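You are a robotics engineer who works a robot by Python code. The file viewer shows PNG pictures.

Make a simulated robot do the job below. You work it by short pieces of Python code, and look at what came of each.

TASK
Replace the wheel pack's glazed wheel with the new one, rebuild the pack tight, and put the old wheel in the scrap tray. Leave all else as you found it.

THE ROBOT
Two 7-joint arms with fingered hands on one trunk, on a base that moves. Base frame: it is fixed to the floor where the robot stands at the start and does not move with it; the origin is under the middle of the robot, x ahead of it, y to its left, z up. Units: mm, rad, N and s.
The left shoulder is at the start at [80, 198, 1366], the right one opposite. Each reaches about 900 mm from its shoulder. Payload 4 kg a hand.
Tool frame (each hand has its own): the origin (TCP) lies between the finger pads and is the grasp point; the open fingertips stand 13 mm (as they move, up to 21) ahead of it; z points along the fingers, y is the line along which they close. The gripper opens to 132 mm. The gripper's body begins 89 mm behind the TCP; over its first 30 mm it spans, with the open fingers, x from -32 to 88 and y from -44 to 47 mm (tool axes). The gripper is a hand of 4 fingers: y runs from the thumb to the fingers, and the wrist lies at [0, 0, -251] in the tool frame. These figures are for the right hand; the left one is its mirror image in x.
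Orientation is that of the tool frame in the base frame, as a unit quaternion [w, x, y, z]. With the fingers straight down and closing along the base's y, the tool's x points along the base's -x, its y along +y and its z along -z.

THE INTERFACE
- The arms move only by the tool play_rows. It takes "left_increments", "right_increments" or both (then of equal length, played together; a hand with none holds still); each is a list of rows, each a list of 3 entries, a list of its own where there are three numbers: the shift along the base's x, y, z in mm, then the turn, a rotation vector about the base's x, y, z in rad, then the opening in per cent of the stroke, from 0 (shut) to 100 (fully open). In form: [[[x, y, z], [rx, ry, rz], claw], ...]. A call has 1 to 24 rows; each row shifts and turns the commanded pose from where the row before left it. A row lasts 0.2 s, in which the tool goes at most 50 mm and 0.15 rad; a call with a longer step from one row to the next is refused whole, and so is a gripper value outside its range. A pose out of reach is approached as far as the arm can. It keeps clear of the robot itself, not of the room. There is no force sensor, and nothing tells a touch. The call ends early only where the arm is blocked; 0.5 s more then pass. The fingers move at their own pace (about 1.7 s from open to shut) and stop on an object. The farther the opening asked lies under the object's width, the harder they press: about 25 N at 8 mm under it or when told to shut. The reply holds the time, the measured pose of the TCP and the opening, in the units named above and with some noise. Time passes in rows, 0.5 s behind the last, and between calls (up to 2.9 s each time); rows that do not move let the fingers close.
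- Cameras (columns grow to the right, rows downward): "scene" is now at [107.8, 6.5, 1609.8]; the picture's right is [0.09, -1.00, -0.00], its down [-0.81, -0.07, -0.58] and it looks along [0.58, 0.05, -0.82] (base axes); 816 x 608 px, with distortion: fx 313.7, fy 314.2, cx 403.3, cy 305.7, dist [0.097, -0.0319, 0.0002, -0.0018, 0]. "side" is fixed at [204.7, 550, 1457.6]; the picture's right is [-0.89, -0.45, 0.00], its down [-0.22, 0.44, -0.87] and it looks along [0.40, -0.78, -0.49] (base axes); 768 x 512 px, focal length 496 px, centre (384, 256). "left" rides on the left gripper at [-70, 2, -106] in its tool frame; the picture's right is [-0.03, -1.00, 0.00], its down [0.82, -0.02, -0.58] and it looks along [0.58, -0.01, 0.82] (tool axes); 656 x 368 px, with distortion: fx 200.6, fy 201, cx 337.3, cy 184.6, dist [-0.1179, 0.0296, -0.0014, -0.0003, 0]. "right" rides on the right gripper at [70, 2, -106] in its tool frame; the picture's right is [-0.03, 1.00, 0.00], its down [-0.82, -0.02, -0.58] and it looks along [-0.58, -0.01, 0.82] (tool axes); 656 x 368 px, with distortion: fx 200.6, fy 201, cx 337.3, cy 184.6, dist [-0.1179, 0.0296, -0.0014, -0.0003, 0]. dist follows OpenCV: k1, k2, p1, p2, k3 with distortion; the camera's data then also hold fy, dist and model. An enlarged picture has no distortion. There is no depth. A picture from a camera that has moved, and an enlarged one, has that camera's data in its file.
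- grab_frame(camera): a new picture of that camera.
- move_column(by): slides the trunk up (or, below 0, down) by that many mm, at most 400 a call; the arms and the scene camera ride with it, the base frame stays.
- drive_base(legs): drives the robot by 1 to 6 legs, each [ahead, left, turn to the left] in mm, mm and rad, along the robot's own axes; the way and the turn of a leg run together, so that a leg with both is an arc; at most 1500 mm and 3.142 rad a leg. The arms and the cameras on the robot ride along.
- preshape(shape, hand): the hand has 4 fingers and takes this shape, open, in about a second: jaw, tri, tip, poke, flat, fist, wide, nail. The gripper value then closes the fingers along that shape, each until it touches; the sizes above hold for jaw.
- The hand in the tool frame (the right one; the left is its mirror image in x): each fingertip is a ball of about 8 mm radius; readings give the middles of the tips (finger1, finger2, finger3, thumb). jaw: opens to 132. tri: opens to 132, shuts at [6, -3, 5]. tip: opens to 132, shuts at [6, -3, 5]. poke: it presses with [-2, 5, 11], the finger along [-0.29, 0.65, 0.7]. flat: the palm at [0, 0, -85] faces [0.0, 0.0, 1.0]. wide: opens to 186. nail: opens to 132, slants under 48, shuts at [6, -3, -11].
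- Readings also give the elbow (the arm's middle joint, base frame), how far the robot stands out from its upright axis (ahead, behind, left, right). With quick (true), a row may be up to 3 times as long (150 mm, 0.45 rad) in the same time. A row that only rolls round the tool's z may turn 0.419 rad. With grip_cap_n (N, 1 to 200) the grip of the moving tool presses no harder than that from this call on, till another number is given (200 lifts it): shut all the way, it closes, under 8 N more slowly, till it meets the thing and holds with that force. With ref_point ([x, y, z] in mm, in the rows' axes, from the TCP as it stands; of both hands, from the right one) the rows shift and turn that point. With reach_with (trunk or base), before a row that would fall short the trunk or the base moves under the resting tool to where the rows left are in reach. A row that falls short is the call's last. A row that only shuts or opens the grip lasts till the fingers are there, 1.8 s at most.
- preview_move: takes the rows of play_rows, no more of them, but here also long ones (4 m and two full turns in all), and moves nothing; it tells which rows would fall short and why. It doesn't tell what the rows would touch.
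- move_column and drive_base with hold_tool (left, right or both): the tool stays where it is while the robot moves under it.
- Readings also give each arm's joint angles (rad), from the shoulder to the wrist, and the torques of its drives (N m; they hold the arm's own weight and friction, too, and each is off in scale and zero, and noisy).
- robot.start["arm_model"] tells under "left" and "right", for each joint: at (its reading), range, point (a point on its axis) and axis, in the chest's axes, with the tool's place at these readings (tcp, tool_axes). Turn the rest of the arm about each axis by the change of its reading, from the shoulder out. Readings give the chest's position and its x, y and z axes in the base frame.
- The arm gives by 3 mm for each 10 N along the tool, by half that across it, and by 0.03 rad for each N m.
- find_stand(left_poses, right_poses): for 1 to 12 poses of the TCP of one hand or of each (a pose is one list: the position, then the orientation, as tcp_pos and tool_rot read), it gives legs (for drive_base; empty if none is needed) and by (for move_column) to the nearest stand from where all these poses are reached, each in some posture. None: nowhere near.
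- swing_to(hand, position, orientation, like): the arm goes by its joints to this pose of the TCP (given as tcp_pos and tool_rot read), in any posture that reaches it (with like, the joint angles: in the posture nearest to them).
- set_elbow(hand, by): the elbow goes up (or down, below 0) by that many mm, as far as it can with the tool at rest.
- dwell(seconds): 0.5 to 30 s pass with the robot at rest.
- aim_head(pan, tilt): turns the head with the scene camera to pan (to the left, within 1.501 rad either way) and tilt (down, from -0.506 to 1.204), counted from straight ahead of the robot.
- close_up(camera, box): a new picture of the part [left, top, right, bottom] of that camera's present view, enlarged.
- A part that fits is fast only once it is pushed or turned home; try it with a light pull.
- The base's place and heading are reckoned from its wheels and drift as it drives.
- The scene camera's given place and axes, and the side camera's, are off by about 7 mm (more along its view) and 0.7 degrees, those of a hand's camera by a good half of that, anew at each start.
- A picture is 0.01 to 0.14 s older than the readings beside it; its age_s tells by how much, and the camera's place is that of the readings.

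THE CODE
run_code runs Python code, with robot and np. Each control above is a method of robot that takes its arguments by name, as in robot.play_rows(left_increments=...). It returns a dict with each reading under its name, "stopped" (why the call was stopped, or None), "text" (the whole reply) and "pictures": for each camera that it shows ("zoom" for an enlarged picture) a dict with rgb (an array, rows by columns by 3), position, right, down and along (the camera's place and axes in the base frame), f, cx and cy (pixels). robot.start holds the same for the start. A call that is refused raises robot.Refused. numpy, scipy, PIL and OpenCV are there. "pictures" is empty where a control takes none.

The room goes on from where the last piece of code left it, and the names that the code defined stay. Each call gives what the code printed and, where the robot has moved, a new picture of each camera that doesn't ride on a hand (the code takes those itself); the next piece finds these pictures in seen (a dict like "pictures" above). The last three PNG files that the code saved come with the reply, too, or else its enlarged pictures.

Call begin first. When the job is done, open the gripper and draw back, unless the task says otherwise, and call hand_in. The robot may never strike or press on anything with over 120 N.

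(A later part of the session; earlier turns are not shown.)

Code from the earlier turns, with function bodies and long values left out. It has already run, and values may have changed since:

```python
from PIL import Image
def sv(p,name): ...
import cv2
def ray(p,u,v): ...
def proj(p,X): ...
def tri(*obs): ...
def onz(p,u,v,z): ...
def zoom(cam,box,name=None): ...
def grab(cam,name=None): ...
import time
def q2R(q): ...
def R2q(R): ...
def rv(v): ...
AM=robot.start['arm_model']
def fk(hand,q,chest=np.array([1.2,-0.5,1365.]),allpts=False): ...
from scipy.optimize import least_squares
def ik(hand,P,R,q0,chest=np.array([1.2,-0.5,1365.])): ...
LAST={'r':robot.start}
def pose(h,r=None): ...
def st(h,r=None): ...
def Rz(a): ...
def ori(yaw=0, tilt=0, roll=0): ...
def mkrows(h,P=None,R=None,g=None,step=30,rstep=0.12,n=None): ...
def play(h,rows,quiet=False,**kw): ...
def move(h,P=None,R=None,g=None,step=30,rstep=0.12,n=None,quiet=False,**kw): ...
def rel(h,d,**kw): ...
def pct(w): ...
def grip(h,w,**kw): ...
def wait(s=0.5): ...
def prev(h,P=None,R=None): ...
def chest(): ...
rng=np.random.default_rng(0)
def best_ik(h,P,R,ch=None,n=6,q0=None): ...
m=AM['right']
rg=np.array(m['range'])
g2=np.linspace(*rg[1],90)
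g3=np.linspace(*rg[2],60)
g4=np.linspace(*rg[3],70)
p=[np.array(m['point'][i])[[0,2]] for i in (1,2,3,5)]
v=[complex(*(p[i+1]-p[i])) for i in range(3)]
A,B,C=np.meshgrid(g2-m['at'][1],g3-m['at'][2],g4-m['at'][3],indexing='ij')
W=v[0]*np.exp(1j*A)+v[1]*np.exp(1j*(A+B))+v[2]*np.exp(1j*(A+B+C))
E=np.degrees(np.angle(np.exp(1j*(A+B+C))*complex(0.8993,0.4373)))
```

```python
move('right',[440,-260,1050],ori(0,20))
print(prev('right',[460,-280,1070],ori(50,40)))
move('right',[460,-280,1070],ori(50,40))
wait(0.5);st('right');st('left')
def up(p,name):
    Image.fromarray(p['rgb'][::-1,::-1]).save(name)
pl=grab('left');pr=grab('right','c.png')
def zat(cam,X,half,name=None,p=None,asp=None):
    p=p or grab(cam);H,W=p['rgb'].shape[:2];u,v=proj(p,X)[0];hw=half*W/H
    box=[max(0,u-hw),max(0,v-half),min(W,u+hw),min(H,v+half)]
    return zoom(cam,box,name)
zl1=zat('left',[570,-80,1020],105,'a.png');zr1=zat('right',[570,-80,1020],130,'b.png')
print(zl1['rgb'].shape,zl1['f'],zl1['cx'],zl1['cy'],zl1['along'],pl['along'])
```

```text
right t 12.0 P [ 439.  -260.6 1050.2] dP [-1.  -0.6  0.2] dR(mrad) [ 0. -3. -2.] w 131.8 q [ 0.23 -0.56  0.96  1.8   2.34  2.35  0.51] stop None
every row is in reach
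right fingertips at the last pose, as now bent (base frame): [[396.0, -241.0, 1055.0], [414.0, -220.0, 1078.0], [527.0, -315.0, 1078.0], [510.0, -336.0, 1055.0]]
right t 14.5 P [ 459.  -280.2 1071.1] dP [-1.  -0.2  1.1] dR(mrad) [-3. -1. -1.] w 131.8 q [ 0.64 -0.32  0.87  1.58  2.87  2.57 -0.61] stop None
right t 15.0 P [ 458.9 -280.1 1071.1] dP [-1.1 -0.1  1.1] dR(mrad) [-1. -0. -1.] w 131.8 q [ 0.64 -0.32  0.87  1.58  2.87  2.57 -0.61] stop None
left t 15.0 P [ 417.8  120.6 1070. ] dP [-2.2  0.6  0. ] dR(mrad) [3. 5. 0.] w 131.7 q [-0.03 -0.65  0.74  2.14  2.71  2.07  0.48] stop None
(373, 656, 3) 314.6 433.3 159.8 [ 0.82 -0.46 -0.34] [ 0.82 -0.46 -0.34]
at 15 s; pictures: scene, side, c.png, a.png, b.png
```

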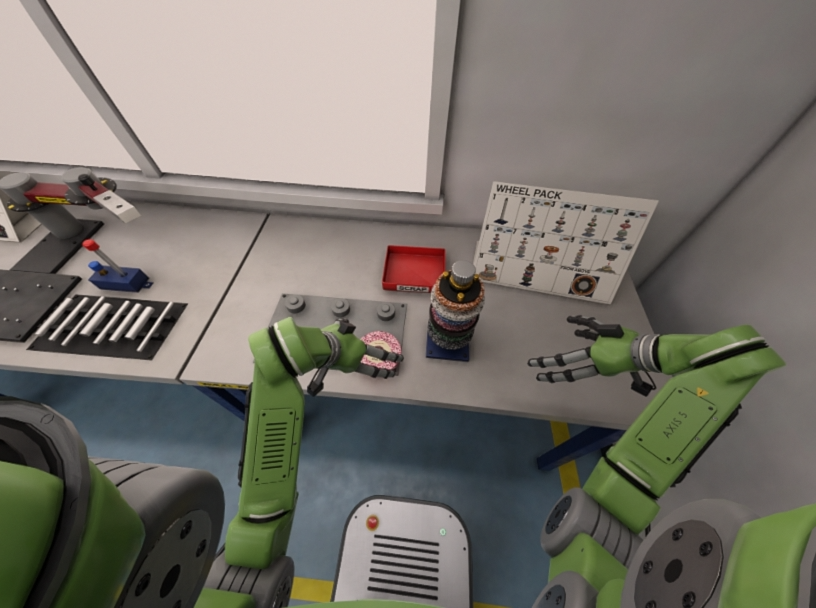

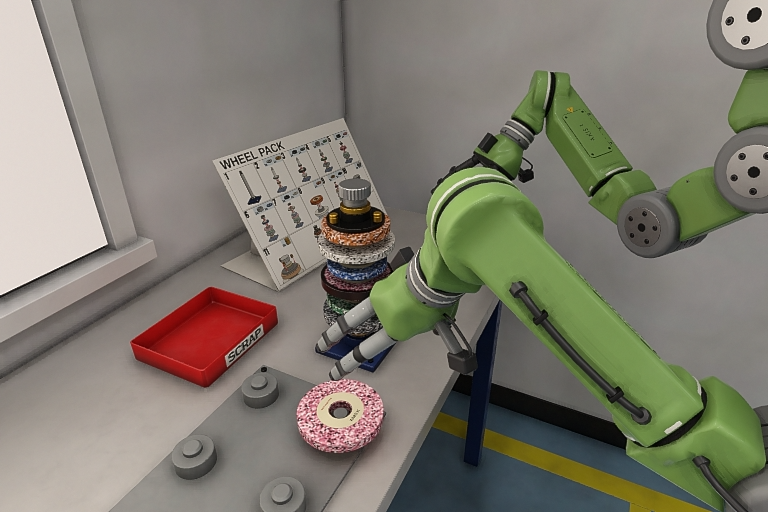

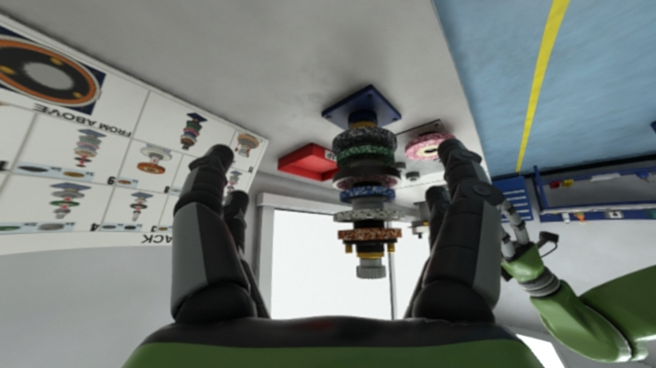

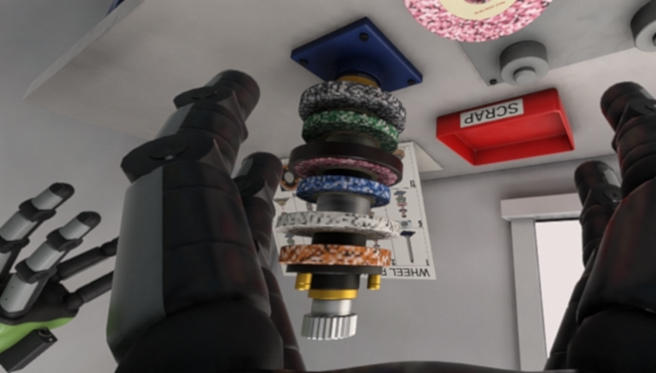

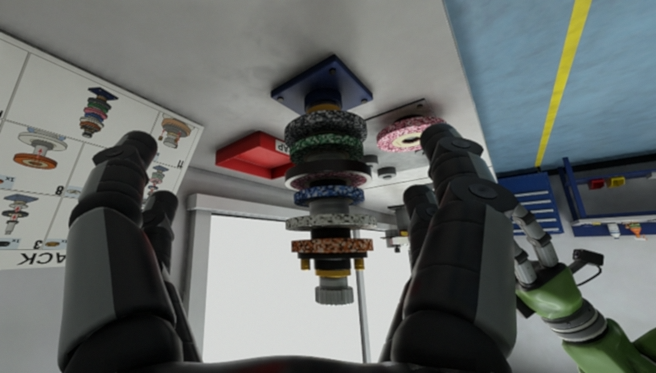

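```python
from PIL import ImageDraw
def planeview(cam,C,e1,e2,hw,hh,s,p=None,z=None,tiles=(1,1)):
    C=np.array(C,float);e1=np.array(e1,float);e2=np.array(e2,float)
    p=p or grab(cam);H,W=p['rgb'].shape[:2]
    w,h=int(2*hw*s),int(2*hh*s)
    a,b=np.meshgrid((np.arange(w)+.5)/s-hw,hh-(np.arange(h)+.5)/s)
    X=C+a[...,None]*e1+b[...,None]*e2
    out=np.zeros((h,w,3),np.uint8);zs_=[]
    ny,nx=tiles
    for i in range(ny):
      for j in range(nx):
        sl=(slice(i*h//ny,(i+1)*h//ny),slice(j*w//nx,(j+1)*w//nx))
        Xs=X[sl]
        if z is None:
            uv=proj(p,Xs[::8,::8].reshape(-1,3));lo=uv.min(0)-3;hi=uv.max(0)+4
            box=[max(0,lo[0]),max(0,lo[1]),min(W,hi[0]),min(H,hi[1])]
            zz=zoom(cam,box)
        else: zz=z
        zs_.append(zz)
        uv=proj(zz,Xs.reshape(-1,3)).reshape(Xs.shape[0],Xs.shape[1],2).astype(np.float32)-PIX
        out[sl]=cv2.remap(zz['rgb'],uv[...,0],uv[...,1],cv2.INTER_CUBIC)
    return dict(img=out,C=C,e1=e1,e2=e2,hw=hw,hh=hh,s=s,zs=zs_,pos=np.array(p['position'],float))
PIX=0.0
def annot(v,a0=0,b0=0,step=10,gamma=0.7,cross=True):
    im=(255*(v['img']/255.)**gamma).astype(np.uint8)
    im=Image.fromarray(im);d=ImageDraw.Draw(im);s=v['s'];w,h=im.size
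    for a in np.arange(np.ceil((a0-v['hw'])/step)*step,a0+v['hw'],step):
        x=(a-a0+v['hw'])*s;d.line([x,h-8,x,h],fill=(255,255,0));d.line([x,0,x,8],fill=(255,255,0));d.text((x-8,h-20),'%d'%a,fill=(255,255,0))
    for b in np.arange(np.ceil((b0-v['hh'])/step)*step,b0+v['hh'],step):
        y=(v['hh']-(b-b0))*s;d.line([0,y,8,y],fill=(255,255,0));d.line([w-8,y,w,y],fill=(255,255,0));d.text((10,y-5),'%d'%b,fill=(255,255,0))
    if cross:
        for y in range(0,h,8): d.point([w/2,y],fill=(0,255,255));d.point([w/2,y+1],fill=(0,255,255))
        for x in range(0,w,8): d.point([x,h/2],fill=(0,255,255));d.point([x+1,h/2],fill=(0,255,255))
    return im
def vview(cam,C,hw,hh,s,tiles=(1,1),gamma=0.7,step=10):
    p=grab(cam);d=np.array(C,float)-p['position'];d[2]=0;D=np.linalg.norm(d);d/=D
    v=planeview(cam,C,[d[1],-d[0],0],[0,0,1],hw,hh,s,p,tiles=tiles);v['D']=D
    v['im']=annot(v,0,C[2],step,gamma);return v
def hview(cam,C,hw,hh,s,tiles=(1,1),gamma=0.8,step=10):
    v=planeview(cam,C,[0,-1,0],[1,0,0],hw,hh,s,tiles=tiles)
    v['im']=annot(v,-C[1],C[0],step,gamma);return v
def side_by(vs,name):
    ims=[v['im'] if isinstance(v,dict) else v for v in vs]
    o=Image.new('RGB',(sum(i.size[0] for i in ims),max(i.size[1] for i in ims)));x=0
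    for i in ims: o.paste(i,(x,0));x+=i.size[0]
    o.save(name)
vl=vview('left',[570,-80,1020],75,170,3.2,(3,1));vr=vview('right',[570,-80,1020],75,170,3.2,(3,1))
side_by([vl,vr],'a.png');print(vl['pos'],vl['e1'],vl['D'],vr['pos'],vr['e1'],vr['D'])
```

```text
[ 314.7  178.4 1115.8] [-0.71 -0.7   0.  ] 363.2473675059463 [ 378.9 -372.4 1106.7] [ 0.84 -0.55  0.  ] 349.30927557109044
at 15 s; pictures: a.png
```

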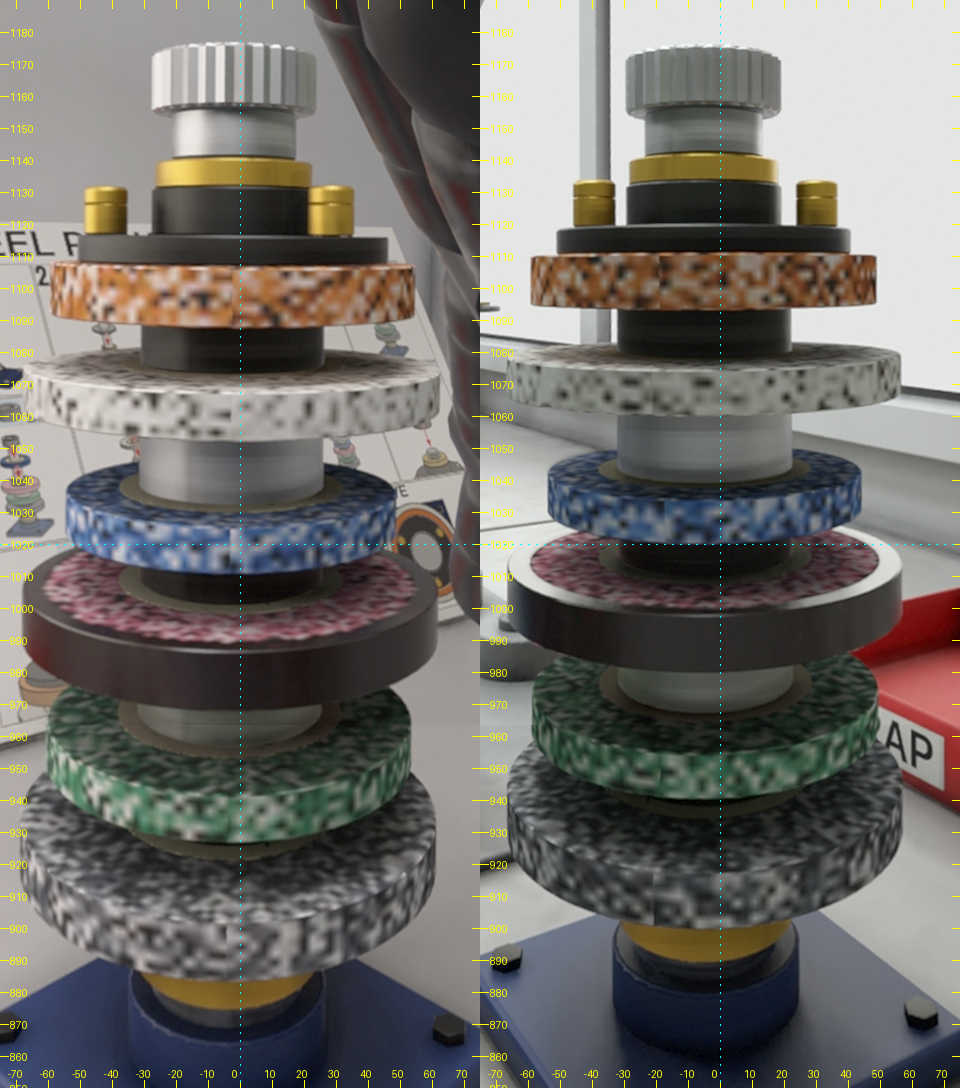

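```python
def toolview(cam,h,x0,plane='yz',hw=110,hh=130,s=3,zc_=-100,gamma=0.7):
    P,R=pose(h)
    if plane=='yz':
        C=P+R@np.array([x0,0,zc_]);v=planeview(cam,C,R[:,1],R[:,2],hw,hh,s,tiles=(2,1))
    else:
        C=P+R@np.array([0,x0,zc_]);v=planeview(cam,C,R[:,0],R[:,2],hw,hh,s,tiles=(2,1))
    v['im']=annot(v,0,zc_,10,gamma);return v
move('left',[440,60,1110],ori(0,20,180));move('right',R=ori(70,40));wait()
v1=toolview('right','left',0,'xz')
move('left',R=ori(0,20,270));wait()
v2=toolview('right','left',-18,'yz');print(LAST['r']['left_fingertips'])
side_by([v1,v2],'a.png')
grip('left',110);wait();print(LAST['r']['left_fingertips']);v3=toolview('right','left',-18,'yz',hh=70,zc_=-45,s=4,hw=90)
grip('left',50);wait();print(LAST['r']['left_fingertips']);v4=toolview('right','left',-18,'yz',hh=70,zc_=-45,s=4,hw=70)
side_by([v3,v4],'b.png')
```

```text
left t 16.5 P [ 439.8   59.2 1107.9] dP [-0.2 -0.8 -2.1] dR(mrad) [ 4. -1.  3.] w 131.7 q [-0.47 -0.5   1.21  1.61  1.84  2.68  0.81] stop None
right t 17.5 P [ 458.8 -280.8 1069.3] dP [-1.2 -0.8 -0.7] dR(mrad) [5. 5. 3.] w 131.8 q [ 0.63 -0.28  1.16  1.1   2.6   2.88 -1.24] stop None
left t 21.3 P [ 440.3   59.1 1108.4] dP [ 0.3 -0.9 -1.6] dR(mrad) [ 6.  2. -0.] w 131.7 q [-0.47 -0.68  1.47  1.42  2.05  2.42 -0.54] stop None
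[[-18.0, 73.9, 5.4], [17.5, 74.8, 5.1], [17.8, -73.9, 4.4], [-18.6, -74.0, 4.7]]
left t 24.0 P [ 439.5   59.7 1108.9] dP [-0.5 -0.3 -1.1] dR(mrad) [4. 4. 2.] w 109.4 q [-0.47 -0.69  1.47  1.43  2.05  2.42 -0.54] stop None
[[-17.4, 63.2, 5.0], [17.9, 62.8, 5.4], [17.2, -62.7, 4.8], [-17.7, -63.3, 4.7]]
left t 26.3 P [ 439.7   59.5 1109.1] dP [-0.3 -0.5 -0.9] dR(mrad) [4. 4. 2.] w 50.2 q [-0.47 -0.69  1.47  1.42  2.05  2.42 -0.54] stop None
[[-18.5, 32.8, 5.1], [18.5, 33.4, 4.8], [18.2, -33.9, 4.6], [-18.5, -33.5, 4.4]]
at 27 s; pictures: scene, side, a.png, b.png
```

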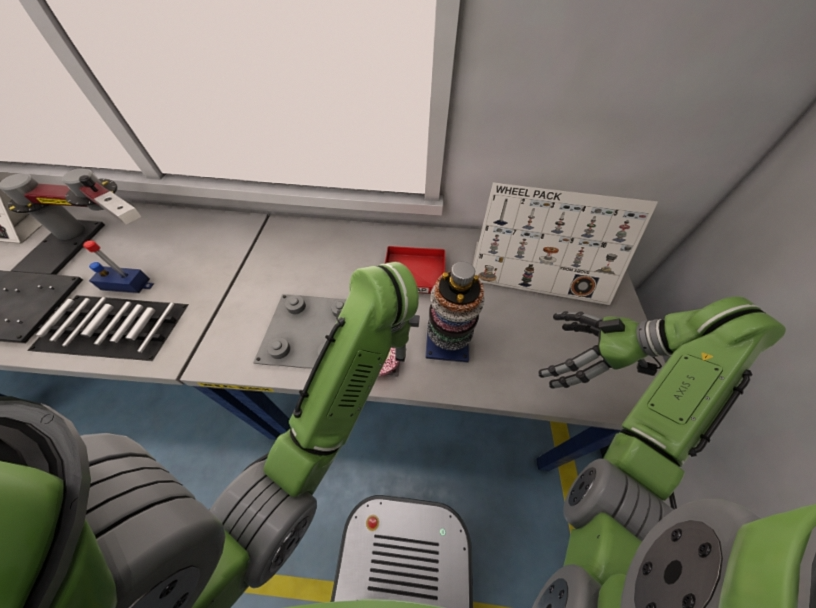

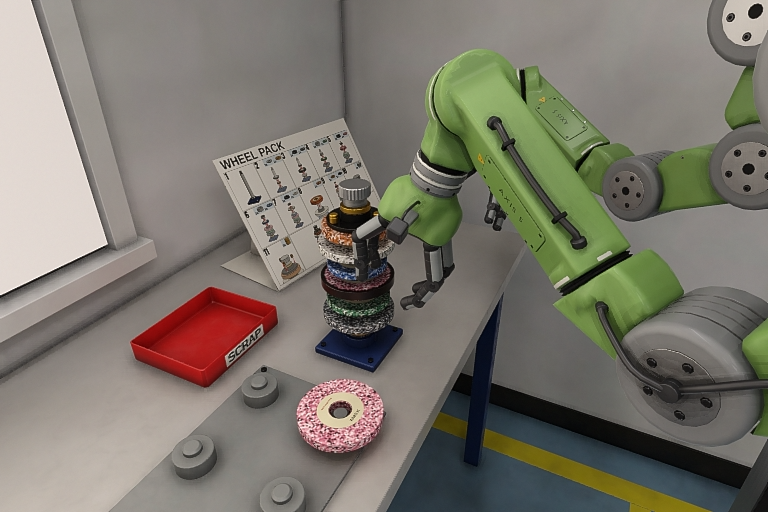

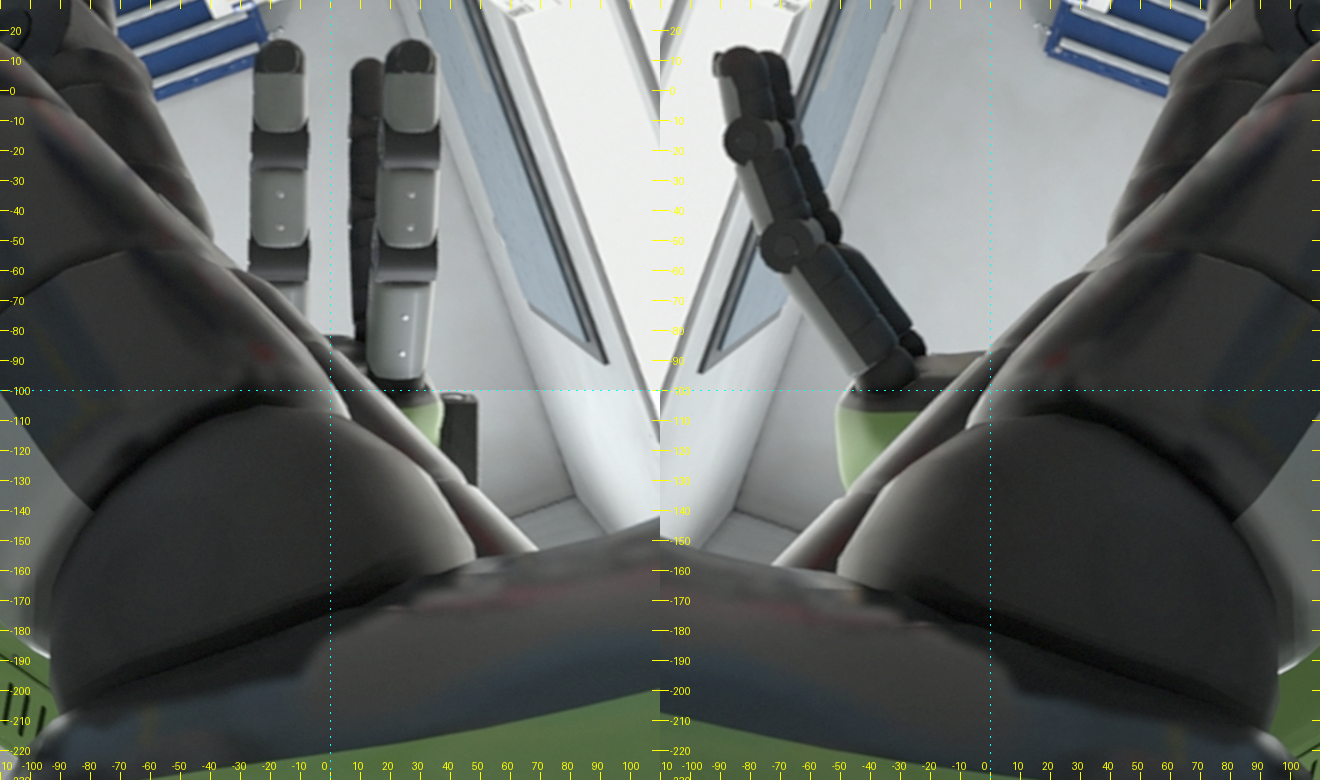

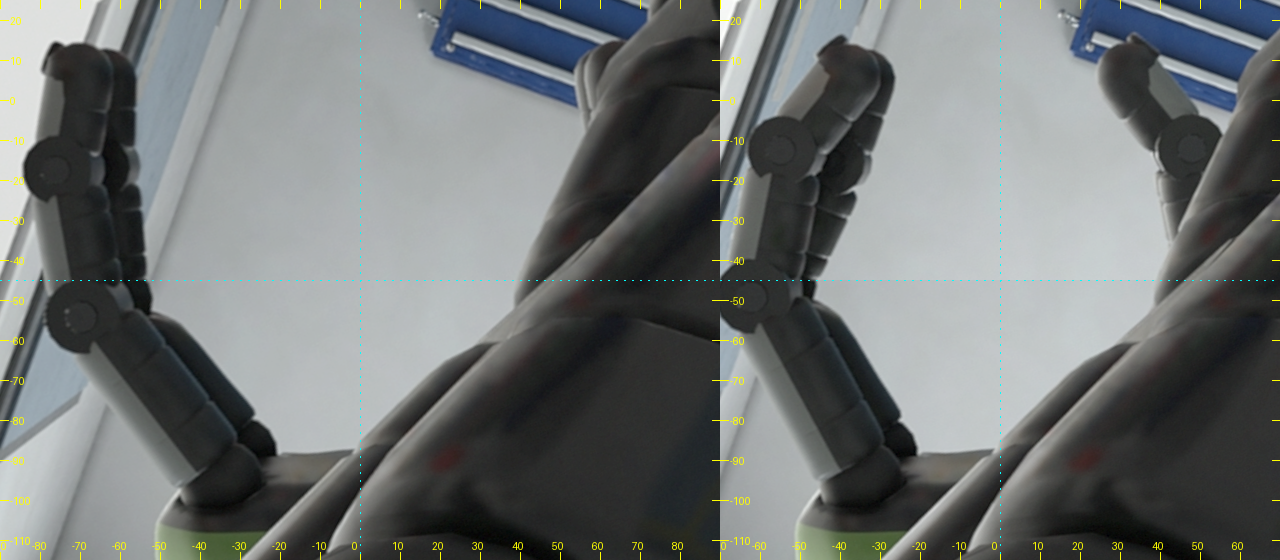

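```python
VIEWS=[]
TG=[([568,-74,1120],50),([568,-74,1040],50),([568,-74,960],55),([530,105,895],70),([700,30,865],70),([730,-220,950],90),([700,-340,950],90)]
sift=cv2.SIFT_create(nfeatures=1500,contrastThreshold=0.02)
def collect(cam):
    wait(0.6);p=grab(cam);H,W=p['rgb'].shape[:2];N=[];Dd=[];F=[]
    for X,rad in TG:
        c=np.array(X)-p['position'];dep=c@p['along']
        if dep<0.45*np.linalg.norm(c): continue
        u,v=proj(p,X)[0];half=max(30,p['f']*rad/dep)
        if not(20<u<W-20 and 15<v<H-60): continue
        z=zoom(cam,[max(0,u-half*1.6),max(0,v-half),min(W,u+half*1.6),min(H,v+half)])
        k,d=sift.detectAndCompute(cv2.cvtColor(z['rgb'],cv2.COLOR_RGB2GRAY),None)
        if d is None: continue
        uv=np.array([q.pt for q in k]);N.append((uv-[z['cx'],z['cy']])/z['f']);Dd.append(d);F.append(np.full(len(d),z['f']))
    VIEWS.append(dict(cam=cam,pos=np.array(p['position'],float),R=np.array([p['right'],p['down'],p['along']],float).T,n=np.vstack(N),d=np.vstack(Dd),f=np.hstack(F),tool=pose(cam),p=p))
    print(cam,len(VIEWS)-1,len(VIEWS[-1]['n']))
move('left',[430,80,1090],ori(-30,30,180),g=100)
for P,o in [([420,120,1070],(-30,35,180)),([440,60,1110],(-40,20,180)),([500,110,1130],(-60,20,180)),([560,130,1100],(-80,30,180)),([570,110,1100],(-60,0,180)),([470,70,1100],(-45,10,150)),([430,80,1090],(-45,30,135)),([430,80,1090],(-45,30,225)),([450,60,1020],(-40,45,180)),([400,0,1080],(-15,35,180)),([400,120,1070],(-20,25,180))]:
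    t=prev('left',P,ori(*o))
    if not t.startswith('every'): print('skip',P,t[:150]);continue
    move('left',P,ori(*o),quiet=True);collect('left');st('left')
for P,o in [([460,-280,1070],(50,40,0)),([480,-250,1100],(55,25,0)),([540,-270,1080],(70,35,0)),([470,-240,1060],(50,35,35)),([470,-240,1060],(45,35,-35)),([440,-200,1060],(25,25,0)),([460,-280,1070],(50,40,0))]:
    t=prev('right',P,ori(*o))
    if not t.startswith('every'): print('skip',P,t[:150]);continue
    move('right',P,ori(*o),quiet=True);collect('right');st('right')
```

```text
left t 29.1 P [ 427.3   79.2 1089.5] dP [-2.7 -0.8 -0.5] dR(mrad) [-1.  7.  3.] w 131.9 q [-0.23 -0.6   0.93  1.97  2.48  2.26  0.53] stop None
left 0 6473
left t 30.5 P [ 419.1  120.8 1068.2] dP [-0.9  0.8 -1.8] dR(mrad) [-0.  1. -1.] w 131.9 q [-0.02 -0.7   0.8   2.09  2.76  2.    0.5 ] stop None
left 1 6168
left t 32.2 P [ 438.    58.6 1111. ] dP [-2.  -1.4  1. ] dR(mrad) [3. 2. 4.] w 131.9 q [-0.28 -0.54  1.22  1.6   2.25  2.56  0.2 ] stop None
left 2 7124
left t 34.0 P [ 498.9  109.5 1129. ] dP [-1.1 -0.5 -1. ] dR(mrad) [4. 1. 4.] w 131.9 q [-0.04 -0.34  1.39  1.16  2.35  2.65 -0.38] stop None
left 3 6806
left t 36.5 P [ 558.5  130.5 1098.1] dP [-1.5  0.5 -1.9] dR(mrad) [-1.  0.  7.] w 131.9 q [ 0.12  0.    1.11  0.91  2.72  2.5  -0.7 ] stop None
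left 4 4790
left t 39.5 P [ 571.4  110.  1098.4] dP [ 1.4 -0.  -1.6] dR(mrad) [-1.  3.  3.] w 131.9 q [-0.17  0.18  1.18  0.63  2.06  2.63 -0.39] stop None
left 5 4723
left t 42.2 P [ 469.9   69.6 1101.2] dP [-0.1 -0.4  1.2] dR(mrad) [2. 2. 0.] w 131.9 q [-0.27 -0.4   1.38  1.17  2.13  2.65  0.51] stop None
left 6 5926
left t 44.1 P [ 430.4   81.3 1091.5] dP [0.4 1.3 1.5] dR(mrad) [4. 5. 2.] w 131.9 q [-0.11 -0.58  0.94  1.88  2.63  2.28  1.  ] stop None
left 7 5791
left t 48.6 P [ 428.9   80.8 1088.5] dP [-1.1  0.8 -1.5] dR(mrad) [3. 2. 5.] w 131.9 q [-0.11 -0.68  1.07  1.8   2.69  2.19 -0.53] stop None
skip [450, 60, 1020] left hand would fall short: row 4, 5, 6 (row 4: joint 5 at its end (1 is at the shoulder); short by 11.0 mm and 0.122 rad; another posture of the arm 
left 8 6503
left t 52.4 P [ 400.7    1.6 1079.1] dP [ 0.7  1.6 -0.9] dR(mrad) [-2. -2.  0.] w 131.9 q [-0.72 -0.6   0.8   2.02  2.21  2.03  1.26] stop None
left 9 5279
left t 54.5 P [ 400.4  120.3 1070.1] dP [0.4 0.3 0.1] dR(mrad) [-3. -1. -2.] w 131.9 q [-0.18 -0.73  0.93  2.02  2.42  2.23  0.64] stop None
right 10 5219
right t 56.1 P [ 459.3 -280.8 1069.8] dP [-0.7 -0.8 -0.2] dR(mrad) [-2.  4. -3.] w 131.8 q [ 0.64 -0.29  0.82  1.61  2.86  2.58 -0.62] stop None
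right 11 6210
right t 57.8 P [ 480.6 -249.6 1101.4] dP [0.6 0.4 1.4] dR(mrad) [-1. -3. -0.] w 131.8 q [ 0.39 -0.31  1.17  1.36  2.35  2.85 -0.8 ] stop None
right 12 5777
right t 59.6 P [ 538.6 -270.7 1080.4] dP [-1.4 -0.7  0.4] dR(mrad) [ 2. -1.  3.] w 131.8 q [ 0.47  0.05  0.91  1.06  2.7   2.67 -0.95] stop None
right 13 5425
right t 62.2 P [ 468.3 -238.9 1059. ] dP [-1.7  1.1 -1. ] dR(mrad) [3. 4. 0.] w 131.8 q [ 0.48 -0.33  0.81  1.65  2.83  2.46  0.17] stop None
right 14 5529
right t 65.2 P [ 468.1 -240.3 1059.9] dP [-1.9 -0.3 -0.1] dR(mrad) [-1.  1. -1.] w 131.8 q [ 0.47 -0.4   0.87  1.66  2.87  2.35 -0.91] stop None
right 15 5103
right t 67.8 P [ 437.9 -198.6 1060.8] dP [-2.1  1.4  0.8] dR(mrad) [-1.  2.  2.] w 131.8 q [ 0.18 -0.53  0.85  1.91  2.52  2.35  0.2 ] stop None
right 16 5315
right t 69.9 P [ 458.1 -281.6 1070.2] dP [-1.9 -1.6  0.2] dR(mrad) [-1.  2. -2.] w 131.8 q [ 0.64 -0.29  0.81  1.63  2.85  2.59 -0.62] stop None
at 70 s; pictures: scene, side, 260_zoom.png, 261_zoom.png, 262_zoom.png
```

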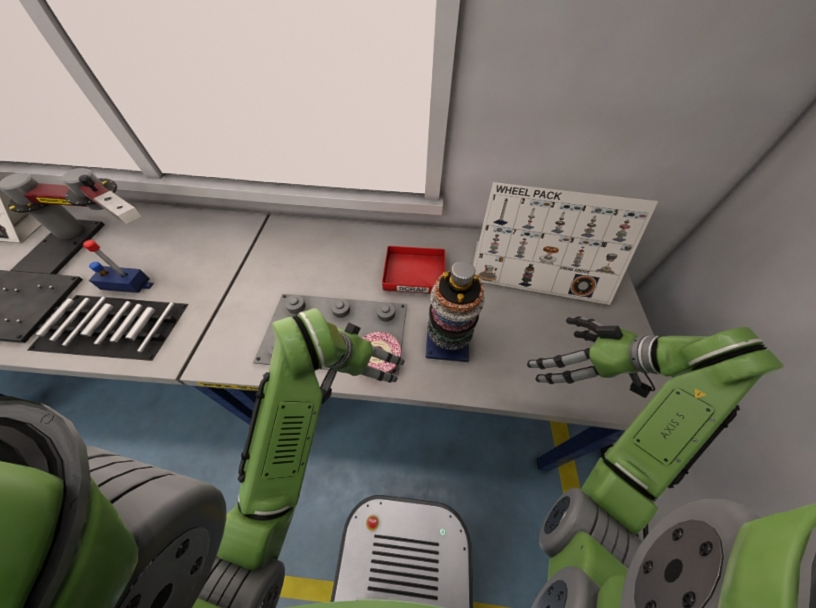

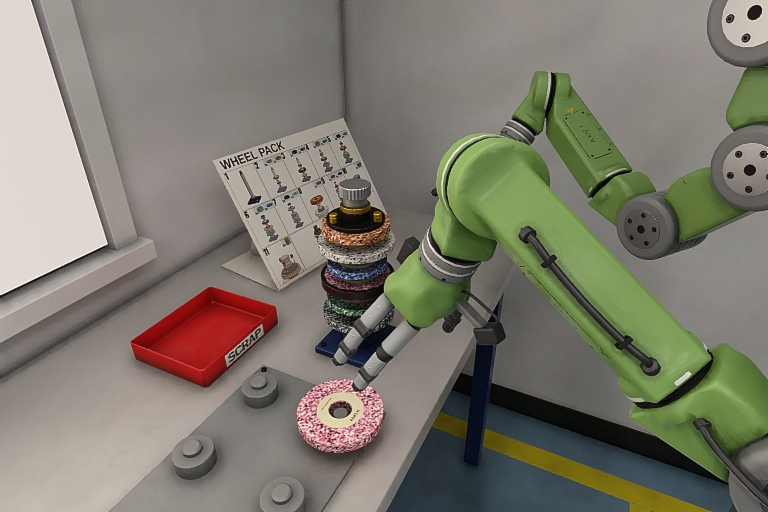

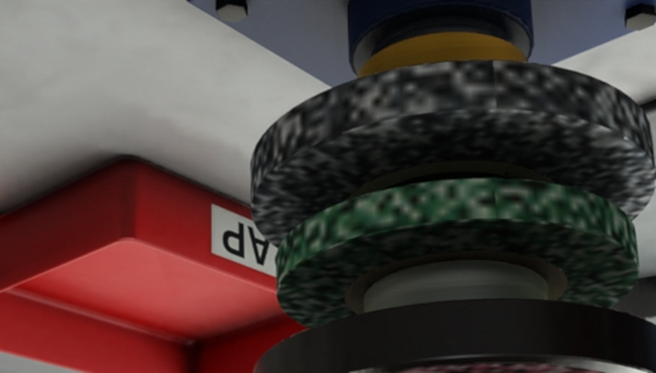

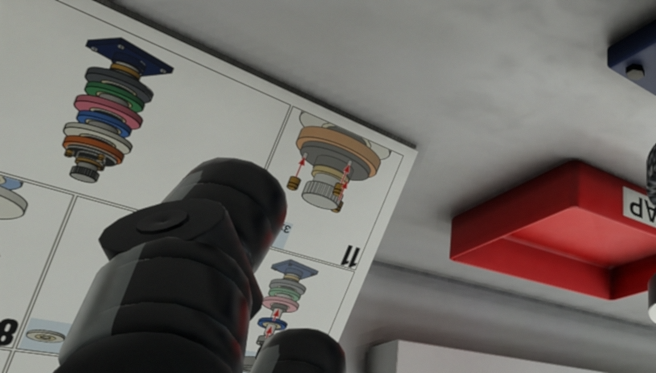

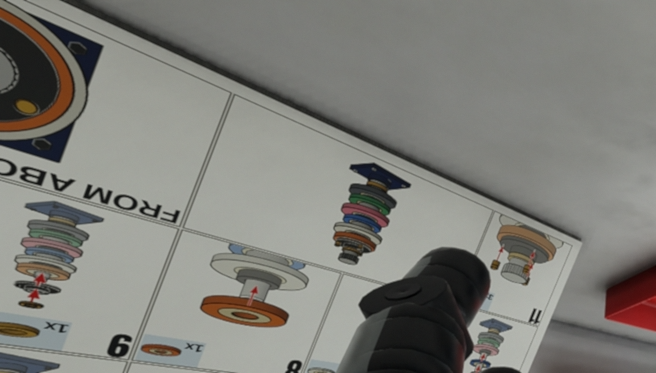

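```python
t0=time.time()
bf=cv2.BFMatcher()
PAIRS=[]
def hom(n): 
    h=np.c_[n,np.ones(len(n))];return h/np.linalg.norm(h,axis=1)[:,None]
def pair_res(pa,Ra,pb,Rb,na,nb):
    da=na@Ra.T;db=nb@Rb.T;b=pb-pa;c=np.cross(da,db);cn=np.linalg.norm(c,axis=1)+1e-12
    ta=np.einsum('ij,ij->i',np.cross(b,db),c)/cn**2;tb=np.einsum('ij,ij->i',np.cross(b,da),c)/cn**2
    dist=(c@b)/cn
    return dist/np.sqrt(ta**2+tb**2+1e-9),ta,tb,(pa+da*ta[:,None]+pb+db*tb[:,None])/2
for i,a in enumerate(VIEWS):
    for j,b in enumerate(VIEWS):
        if j<=i or np.linalg.norm(a['pos']-b['pos'])<25 or np.linalg.norm(a['pos']-b['pos'])>330: continue
        mm=cv2.FlannBasedMatcher(dict(algorithm=1,trees=4),dict(checks=48)).knnMatch(a['d'],b['d'],k=3)
        mm=[m[0] for m in mm if m[0].distance<0.68*m[2].distance]
        if len(mm)<30: continue
        ia=[m.queryIdx for m in mm];ib=[m.trainIdx for m in mm]
        na,nb=hom(a['n'][ia]),hom(b['n'][ib]);e,ta,tb,X=pair_res(a['pos'],a['R'],b['pos'],b['R'],na,nb)
        k=(abs(e)<0.02)&(ta>150)&(ta<800)&(tb>150)&(X[:,0]>440)&(X[:,2]>835)&(X[:,2]<1190)
        if k.sum()<25: continue
        E_,inl=cv2.findEssentialMat(a['n'][ia][k],b['n'][ib][k],np.eye(3),cv2.RANSAC,0.999,0.001)
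        idx=np.where(k)[0][inl.ravel()>0]
        if len(idx)<25: continue
        idx=rng.permutation(idx)[:250]
        PAIRS.append((i,j,na[idx],nb[idx],np.array(ia)[idx],np.array(ib)[idx]))
print(len(PAIRS),time.time()-t0,[(p[0],p[1],len(p[2])) for p in PAIRS])
```

```text
65 7.1877052783966064 [(0, 1, 250), (0, 2, 250), (0, 3, 250), (0, 4, 250), (0, 5, 250), (0, 6, 250), (0, 7, 250), (0, 8, 250), (0, 9, 250), (1, 2, 250), (1, 3, 250), (1, 4, 250), (1, 5, 250), (1, 6, 250), (1, 7, 250), (1, 8, 250), (1, 9, 250), (2, 3, 250), (2, 4, 250), (2, 5, 250), (2, 6, 250), (2, 7, 250), (2, 8, 250), (2, 9, 250), (3, 4, 250), (3, 5, 250), (3, 6, 250), (3, 7, 250), (3, 9, 198), (4, 5, 250), (4, 6, 250), (4, 7, 250), (4, 8, 159), (4, 9, 223), (5, 6, 250), (5, 7, 250), (5, 8, 250), (5, 9, 250), (6, 7, 250), (6, 8, 250), (6, 9, 250), (7, 8, 250), (7, 9, 250), (8, 9, 250), (8, 15, 62), (10, 11, 250), (10, 12, 250), (10, 13, 250), (10, 14, 250), (10, 15, 250), (11, 12, 250), (11, 13, 250), (11, 14, 250), (11, 15, 250), (11, 16, 250), (12, 13, 250), (12, 14, 250), (12, 15, 250), (12, 16, 250), (13, 14, 250), (13, 15, 250), (13, 16, 250), (14, 15, 250), (14, 16, 250), (15, 16, 250)]
at 70 s; pictures: none, as the robot has not moved
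```

```python
nV=len(VIEWS)
def vpose(x,i):
    v=VIEWS[i];m=x[:6] if v['cam']=='left' else x[6:12];d=x[12+6*i:18+6*i]
    return v['pos']+v['R']@m[:3]+d[:3],rv(d[3:]/1000)@v['R']@rv(m[3:]/1000)
def fres(x):
    PS=[vpose(x,i) for i in range(nV)]
    r=[pair_res(*PS[i],*PS[j],na,nb)[0]/0.0005 for i,j,na,nb,_,_ in PAIRS]
    r=np.hstack(r);r=np.sign(r)*np.sqrt(np.log1p(r*r))*0.5
    return np.r_[r,x[:12]/np.tile([4,4,4,7,7,7],2),x[12:]/np.tile([.4,.4,.4,1.,1.,1.],nV)]
x=np.zeros(12+6*nV)
def fres0(x):
    PS=[vpose(x,i) for i in range(nV)]
    r=np.hstack([pair_res(*PS[i],*PS[j],na,nb)[0]/0.003 for i,j,na,nb,_,_ in PAIRS])
    return np.r_[r,x[:12]/np.tile([4,4,4,7,7,7],2),x[12:]/np.tile([.4,.4,.4,1.,1.,1.],nV)]
x=least_squares(fres0,x,loss='soft_l1',max_nfev=15).x
S=least_squares(fres,x,max_nfev=30);x=S.x
cov=np.linalg.inv(S.jac.T@S.jac)
print('left',x[:6],'+-',np.sqrt(np.diag(cov))[:6]);print('right',x[6:12],'+-',np.sqrt(np.diag(cov))[6:12])
print(x[12:].reshape(-1,6))
PS=[vpose(x,i) for i in range(nV)]
e=np.hstack([pair_res(*PS[i],*PS[j],na,nb)[0] for i,j,na,nb,_,_ in PAIRS]);print(np.median(abs(e))*1000)
XB=x.copy()
```

```text
left [ 2.11  3.1  -3.81  3.27 -1.36 -4.14] +- [0.34 0.49 0.88 0.75 0.97 0.94]
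right [ 0.77 -5.64  1.89  0.27  5.03  1.69] +- [0.49 0.6  1.46 1.03 1.62 1.69]
[[-0.26  0.09  0.24 -0.37 -1.   -0.23]
 [-0.39 -0.49 -0.17  0.4   0.14 -0.76]
 [ 0.87  0.06 -0.59  1.1   0.75  0.  ]
 [-0.22 -0.26 -0.68  0.02 -0.82 -0.73]
 [-0.15 -0.02  0.16  0.09 -0.74  0.58]
 [ 0.14 -0.18  0.37 -0.99  0.06 -0.06]
 [ 0.26 -0.5   0.59 -0.95 -0.03  0.94]
 [-0.23  0.15  0.88 -0.72 -0.16  1.05]
 [ 0.74  0.35 -0.58  0.38  0.79 -1.41]
 [-0.72  0.8   0.05  0.36 -0.22  0.72]
 [ 0.32  0.9   0.22 -0.28 -0.59 -0.85]
 [-0.35  0.38  0.75 -0.45 -0.13  1.61]
 [-0.01 -0.62 -0.21 -0.64  0.81 -0.96]
 [ 0.3  -0.69 -0.86 -1.47 -0.16  0.58]
 [-0.4  -0.53  0.64  1.17  0.26  0.68]
 [-0.07  0.29  0.09  1.47 -0.45 -0.05]
 [ 0.16  0.28 -0.89 -0.09  1.02 -0.41]]
0.10344157524841703
at 70 s; pictures: none, as the robot has not moved
```

```python
MOUNT={'left':XB[:6].copy(),'right':XB[6:12].copy()}
def fix(cam,p):
    if cam in MOUNT:
        p=dict(p);R=np.array([p['right'],p['down'],p['along']],float).T;m=MOUNT[cam]
        p['position']=np.array(p['position'],float)+R@m[:3];R=R@rv(m[3:]/1000)
        p['right'],p['down'],p['along']=R[:,0],R[:,1],R[:,2]
    return p
def zoom(cam,box,name=None):
    p=fix(cam,robot.close_up(camera=cam,box=[int(b) for b in box])['pictures']['zoom'])
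    if name: sv(p,name)
    return p
def grab(cam,name=None):
    p=fix(cam,robot.grab_frame(camera=cam)['pictures'][cam])
    if name: sv(p,name)
    return p
PT={'left':[],'right':[]}
for i,j,na,nb,ia,ib in PAIRS:
    if np.linalg.norm(PS[i][0]-PS[j][0])<70: continue
    e,ta,tb,X=pair_res(*PS[i],*PS[j],na,nb);PT[VIEWS[i]['cam']].append(X[abs(e)<0.0004])
PT={k:np.vstack(v) for k,v in PT.items()}
WH={'orange':(1095,1109,55),'white':(1066,1077,62.5),'blue':(1029,1039,50),'green':(959,969,55),'dark':(927,940,62.5)}
for cam in PT:
    X=PT[cam];rr=np.hypot(X[:,0]-568,X[:,1]+74)
    for k,(z0,z1,r_) in WH.items():
        s=(X[:,2]>z0)&(X[:,2]<z1-1)&(abs(rr-r_)<6)
        if s.sum()<15: continue
        f=least_squares(lambda c:np.hypot(X[s,0]-c[0],X[s,1]-c[1])-c[2],[568,-74,r_],loss='cauchy',f_scale=0.3)
        print(cam,k,s.sum(),f.x,np.median(abs(f.fun)))
import matplotlib;matplotlib.use('Agg');import matplotlib.pyplot as plt
fig,ax=plt.subplots(1,3,figsize=(15,8))
for cam,c in (('left','r'),('right','b')):
    X=PT[cam];rr=np.hypot(X[:,0]-568,X[:,1]+74);s=rr<80
    ax[0].plot(rr[s],X[s,2],c+'.',ms=1)
    s=np.hypot(X[:,0]-530,X[:,1]-105)<80
    ax[1].plot(-X[s,1],X[s,0],c+'.',ms=1);ax[2].plot(np.hypot(X[s,0]-530,X[s,1]-105),X[s,2],c+'.',ms=1)
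ax[0].set_yticks(range(850,1190,10));ax[0].grid();ax[1].set_aspect(1);ax[1].grid();ax[2].grid();plt.tight_layout();plt.savefig('a.png');plt.close()
```

```text
left orange 372 [567.53 -71.29  55.46] 0.08124717875355714
left white 237 [567.44 -71.    62.82] 0.08437267032514484
left blue 302 [567.75 -71.39  50.6 ] 0.0988336408399988
left green 125 [567.81 -71.29  55.64] 0.12101386004709269
left dark 38 [564.97 -67.86  58.84] 0.1155839640859817
right orange 120 [566.18 -72.45  54.38] 0.16031453228494286
right white 117 [566.46 -72.15  62.24] 0.20287759972690367
right blue 225 [566.29 -72.38  49.63] 0.1467074202996912
right green 391 [565.91 -72.81  54.17] 0.1193601043011796
right dark 136 [565.83 -72.92  61.51] 0.09615321222441864
Traceback (most recent call last):
  File "code15", line 30, in <module>
    import matplotlib;matplotlib.use('Agg');import matplotlib.pyplot as plt
    ^^^^^^^^^^^^^^^^^
ModuleNotFoundError: No module named 'matplotlib'
at 70 s; pictures: none, as the robot has not moved
```

```python
AX=np.array([567.3,-71.6])
X=PT['left'];s=(np.hypot(X[:,0]-530,X[:,1]-105)<60);print('new top z',np.percentile(X[s,2],[10,50,90]))
rr=np.hypot(X[:,0]-AX[0],X[:,1]-AX[1])
for k,(z0,z1,r_) in dict(white=(1070,1085,60),blue=(1033,1048,48),pink=(1005,1020,57),green=(962,978,53),orange=(1103,1116,54)).items():
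    s=(X[:,2]>z0)&(X[:,2]<z1)&(rr<r_)&(rr>34)
    if s.sum(): print(k,s.sum(),np.percentile(X[s,2],[10,50,90]))
move('left',[480,170,1040],ori(0,0,180));wait()
zt=np.median(X[(np.hypot(X[:,0]-530,X[:,1]-105)<60),2])
v=hview('left',[535,110,zt],85,85,5,gamma=1);v['im'].save('a.png');print(v['pos'])
grab('left','b.png')
robot.aim_head(pan=0.2,tilt=1.0)
```

```text
new top z [905.42 905.61 905.86]
white 25 [1080.41 1080.55 1080.69]
blue 52 [1043.   1043.14 1043.61]
pink 178 [1014.58 1014.84 1015.06]
green 106 [974.09 974.34 974.76]
orange 1 [1114.59 1114.59 1114.59]
left t 72.0 P [ 481.7  170.8 1036.5] dP [ 1.7  0.8 -3.5] dR(mrad) [ 0.  2. -4.] w 131.9 q [-0.07 -0.33  1.33  0.99  2.03  2.66  0.52] stop None
[ 410.59  172.41 1149.61]
at 74 s; pictures: scene, side, a.png, b.png
```

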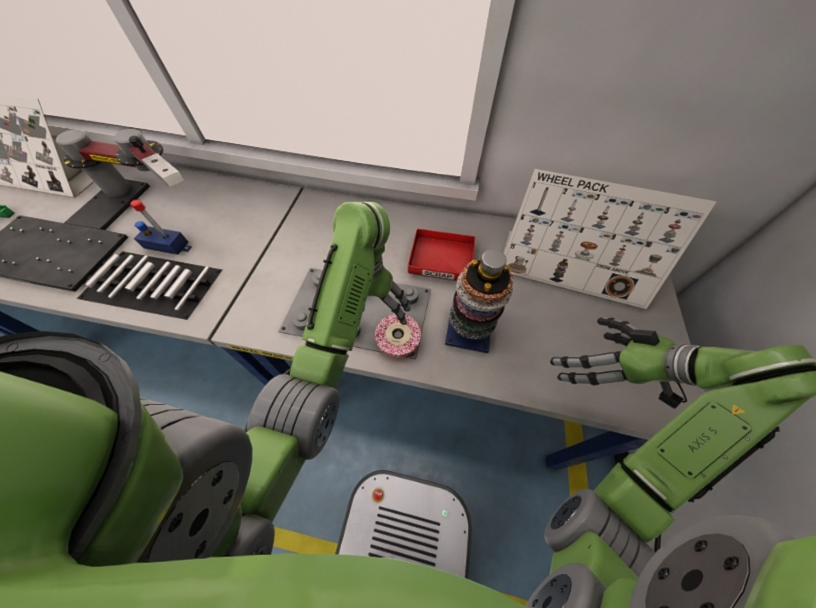

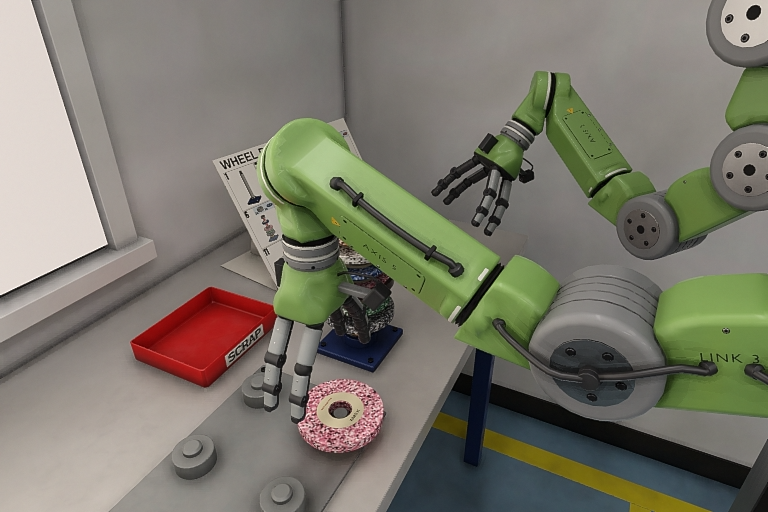

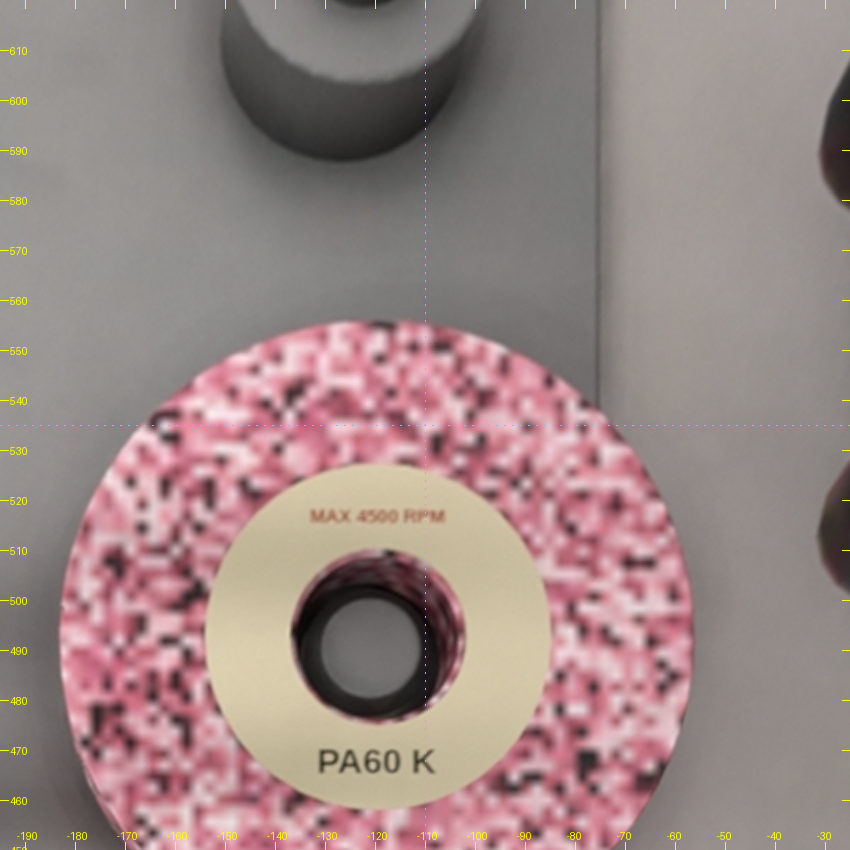

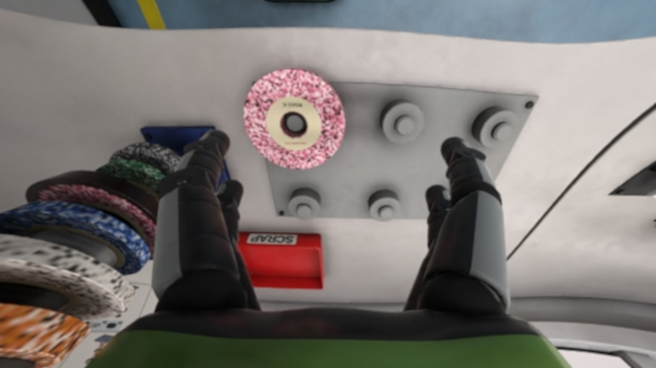

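```python
move('left',[560,250,1020],ori(0,0,180));wait()
v=hview('left',[560,250,889.6],190,125,3.4,tiles=(2,3),gamma=1);v['im'].save('a.png');print(v['pos']);pA=grab('left')
move('left',[600,110,1030],ori(0,10,180));wait()
v=hview('left',[680,70,889.6],150,135,3.4,tiles=(2,2),gamma=1);v['im'].save('b.png');print(v['pos']);pB=grab('left')
```

```text
left t 75.0 P [ 559.4  252.3 1018.9] dP [-0.6  2.3 -1.1] dR(mrad) [-2.  2. -4.] w 131.9 q [0.12 0.09 1.03 0.78 2.21 2.43 0.52] stop None
[ 492.39  253.72 1130.7 ]
left t 77.7 P [ 602.2  109.6 1030.8] dP [ 2.2 -0.4  0.8] dR(mrad) [-0.  2.  2.] w 131.9 q [-0.18  0.16  0.86  0.95  2.29  2.26  0.93] stop None
[ 511.94  111.31 1128.39]
at 78 s; pictures: scene, side, a.png, b.png
```

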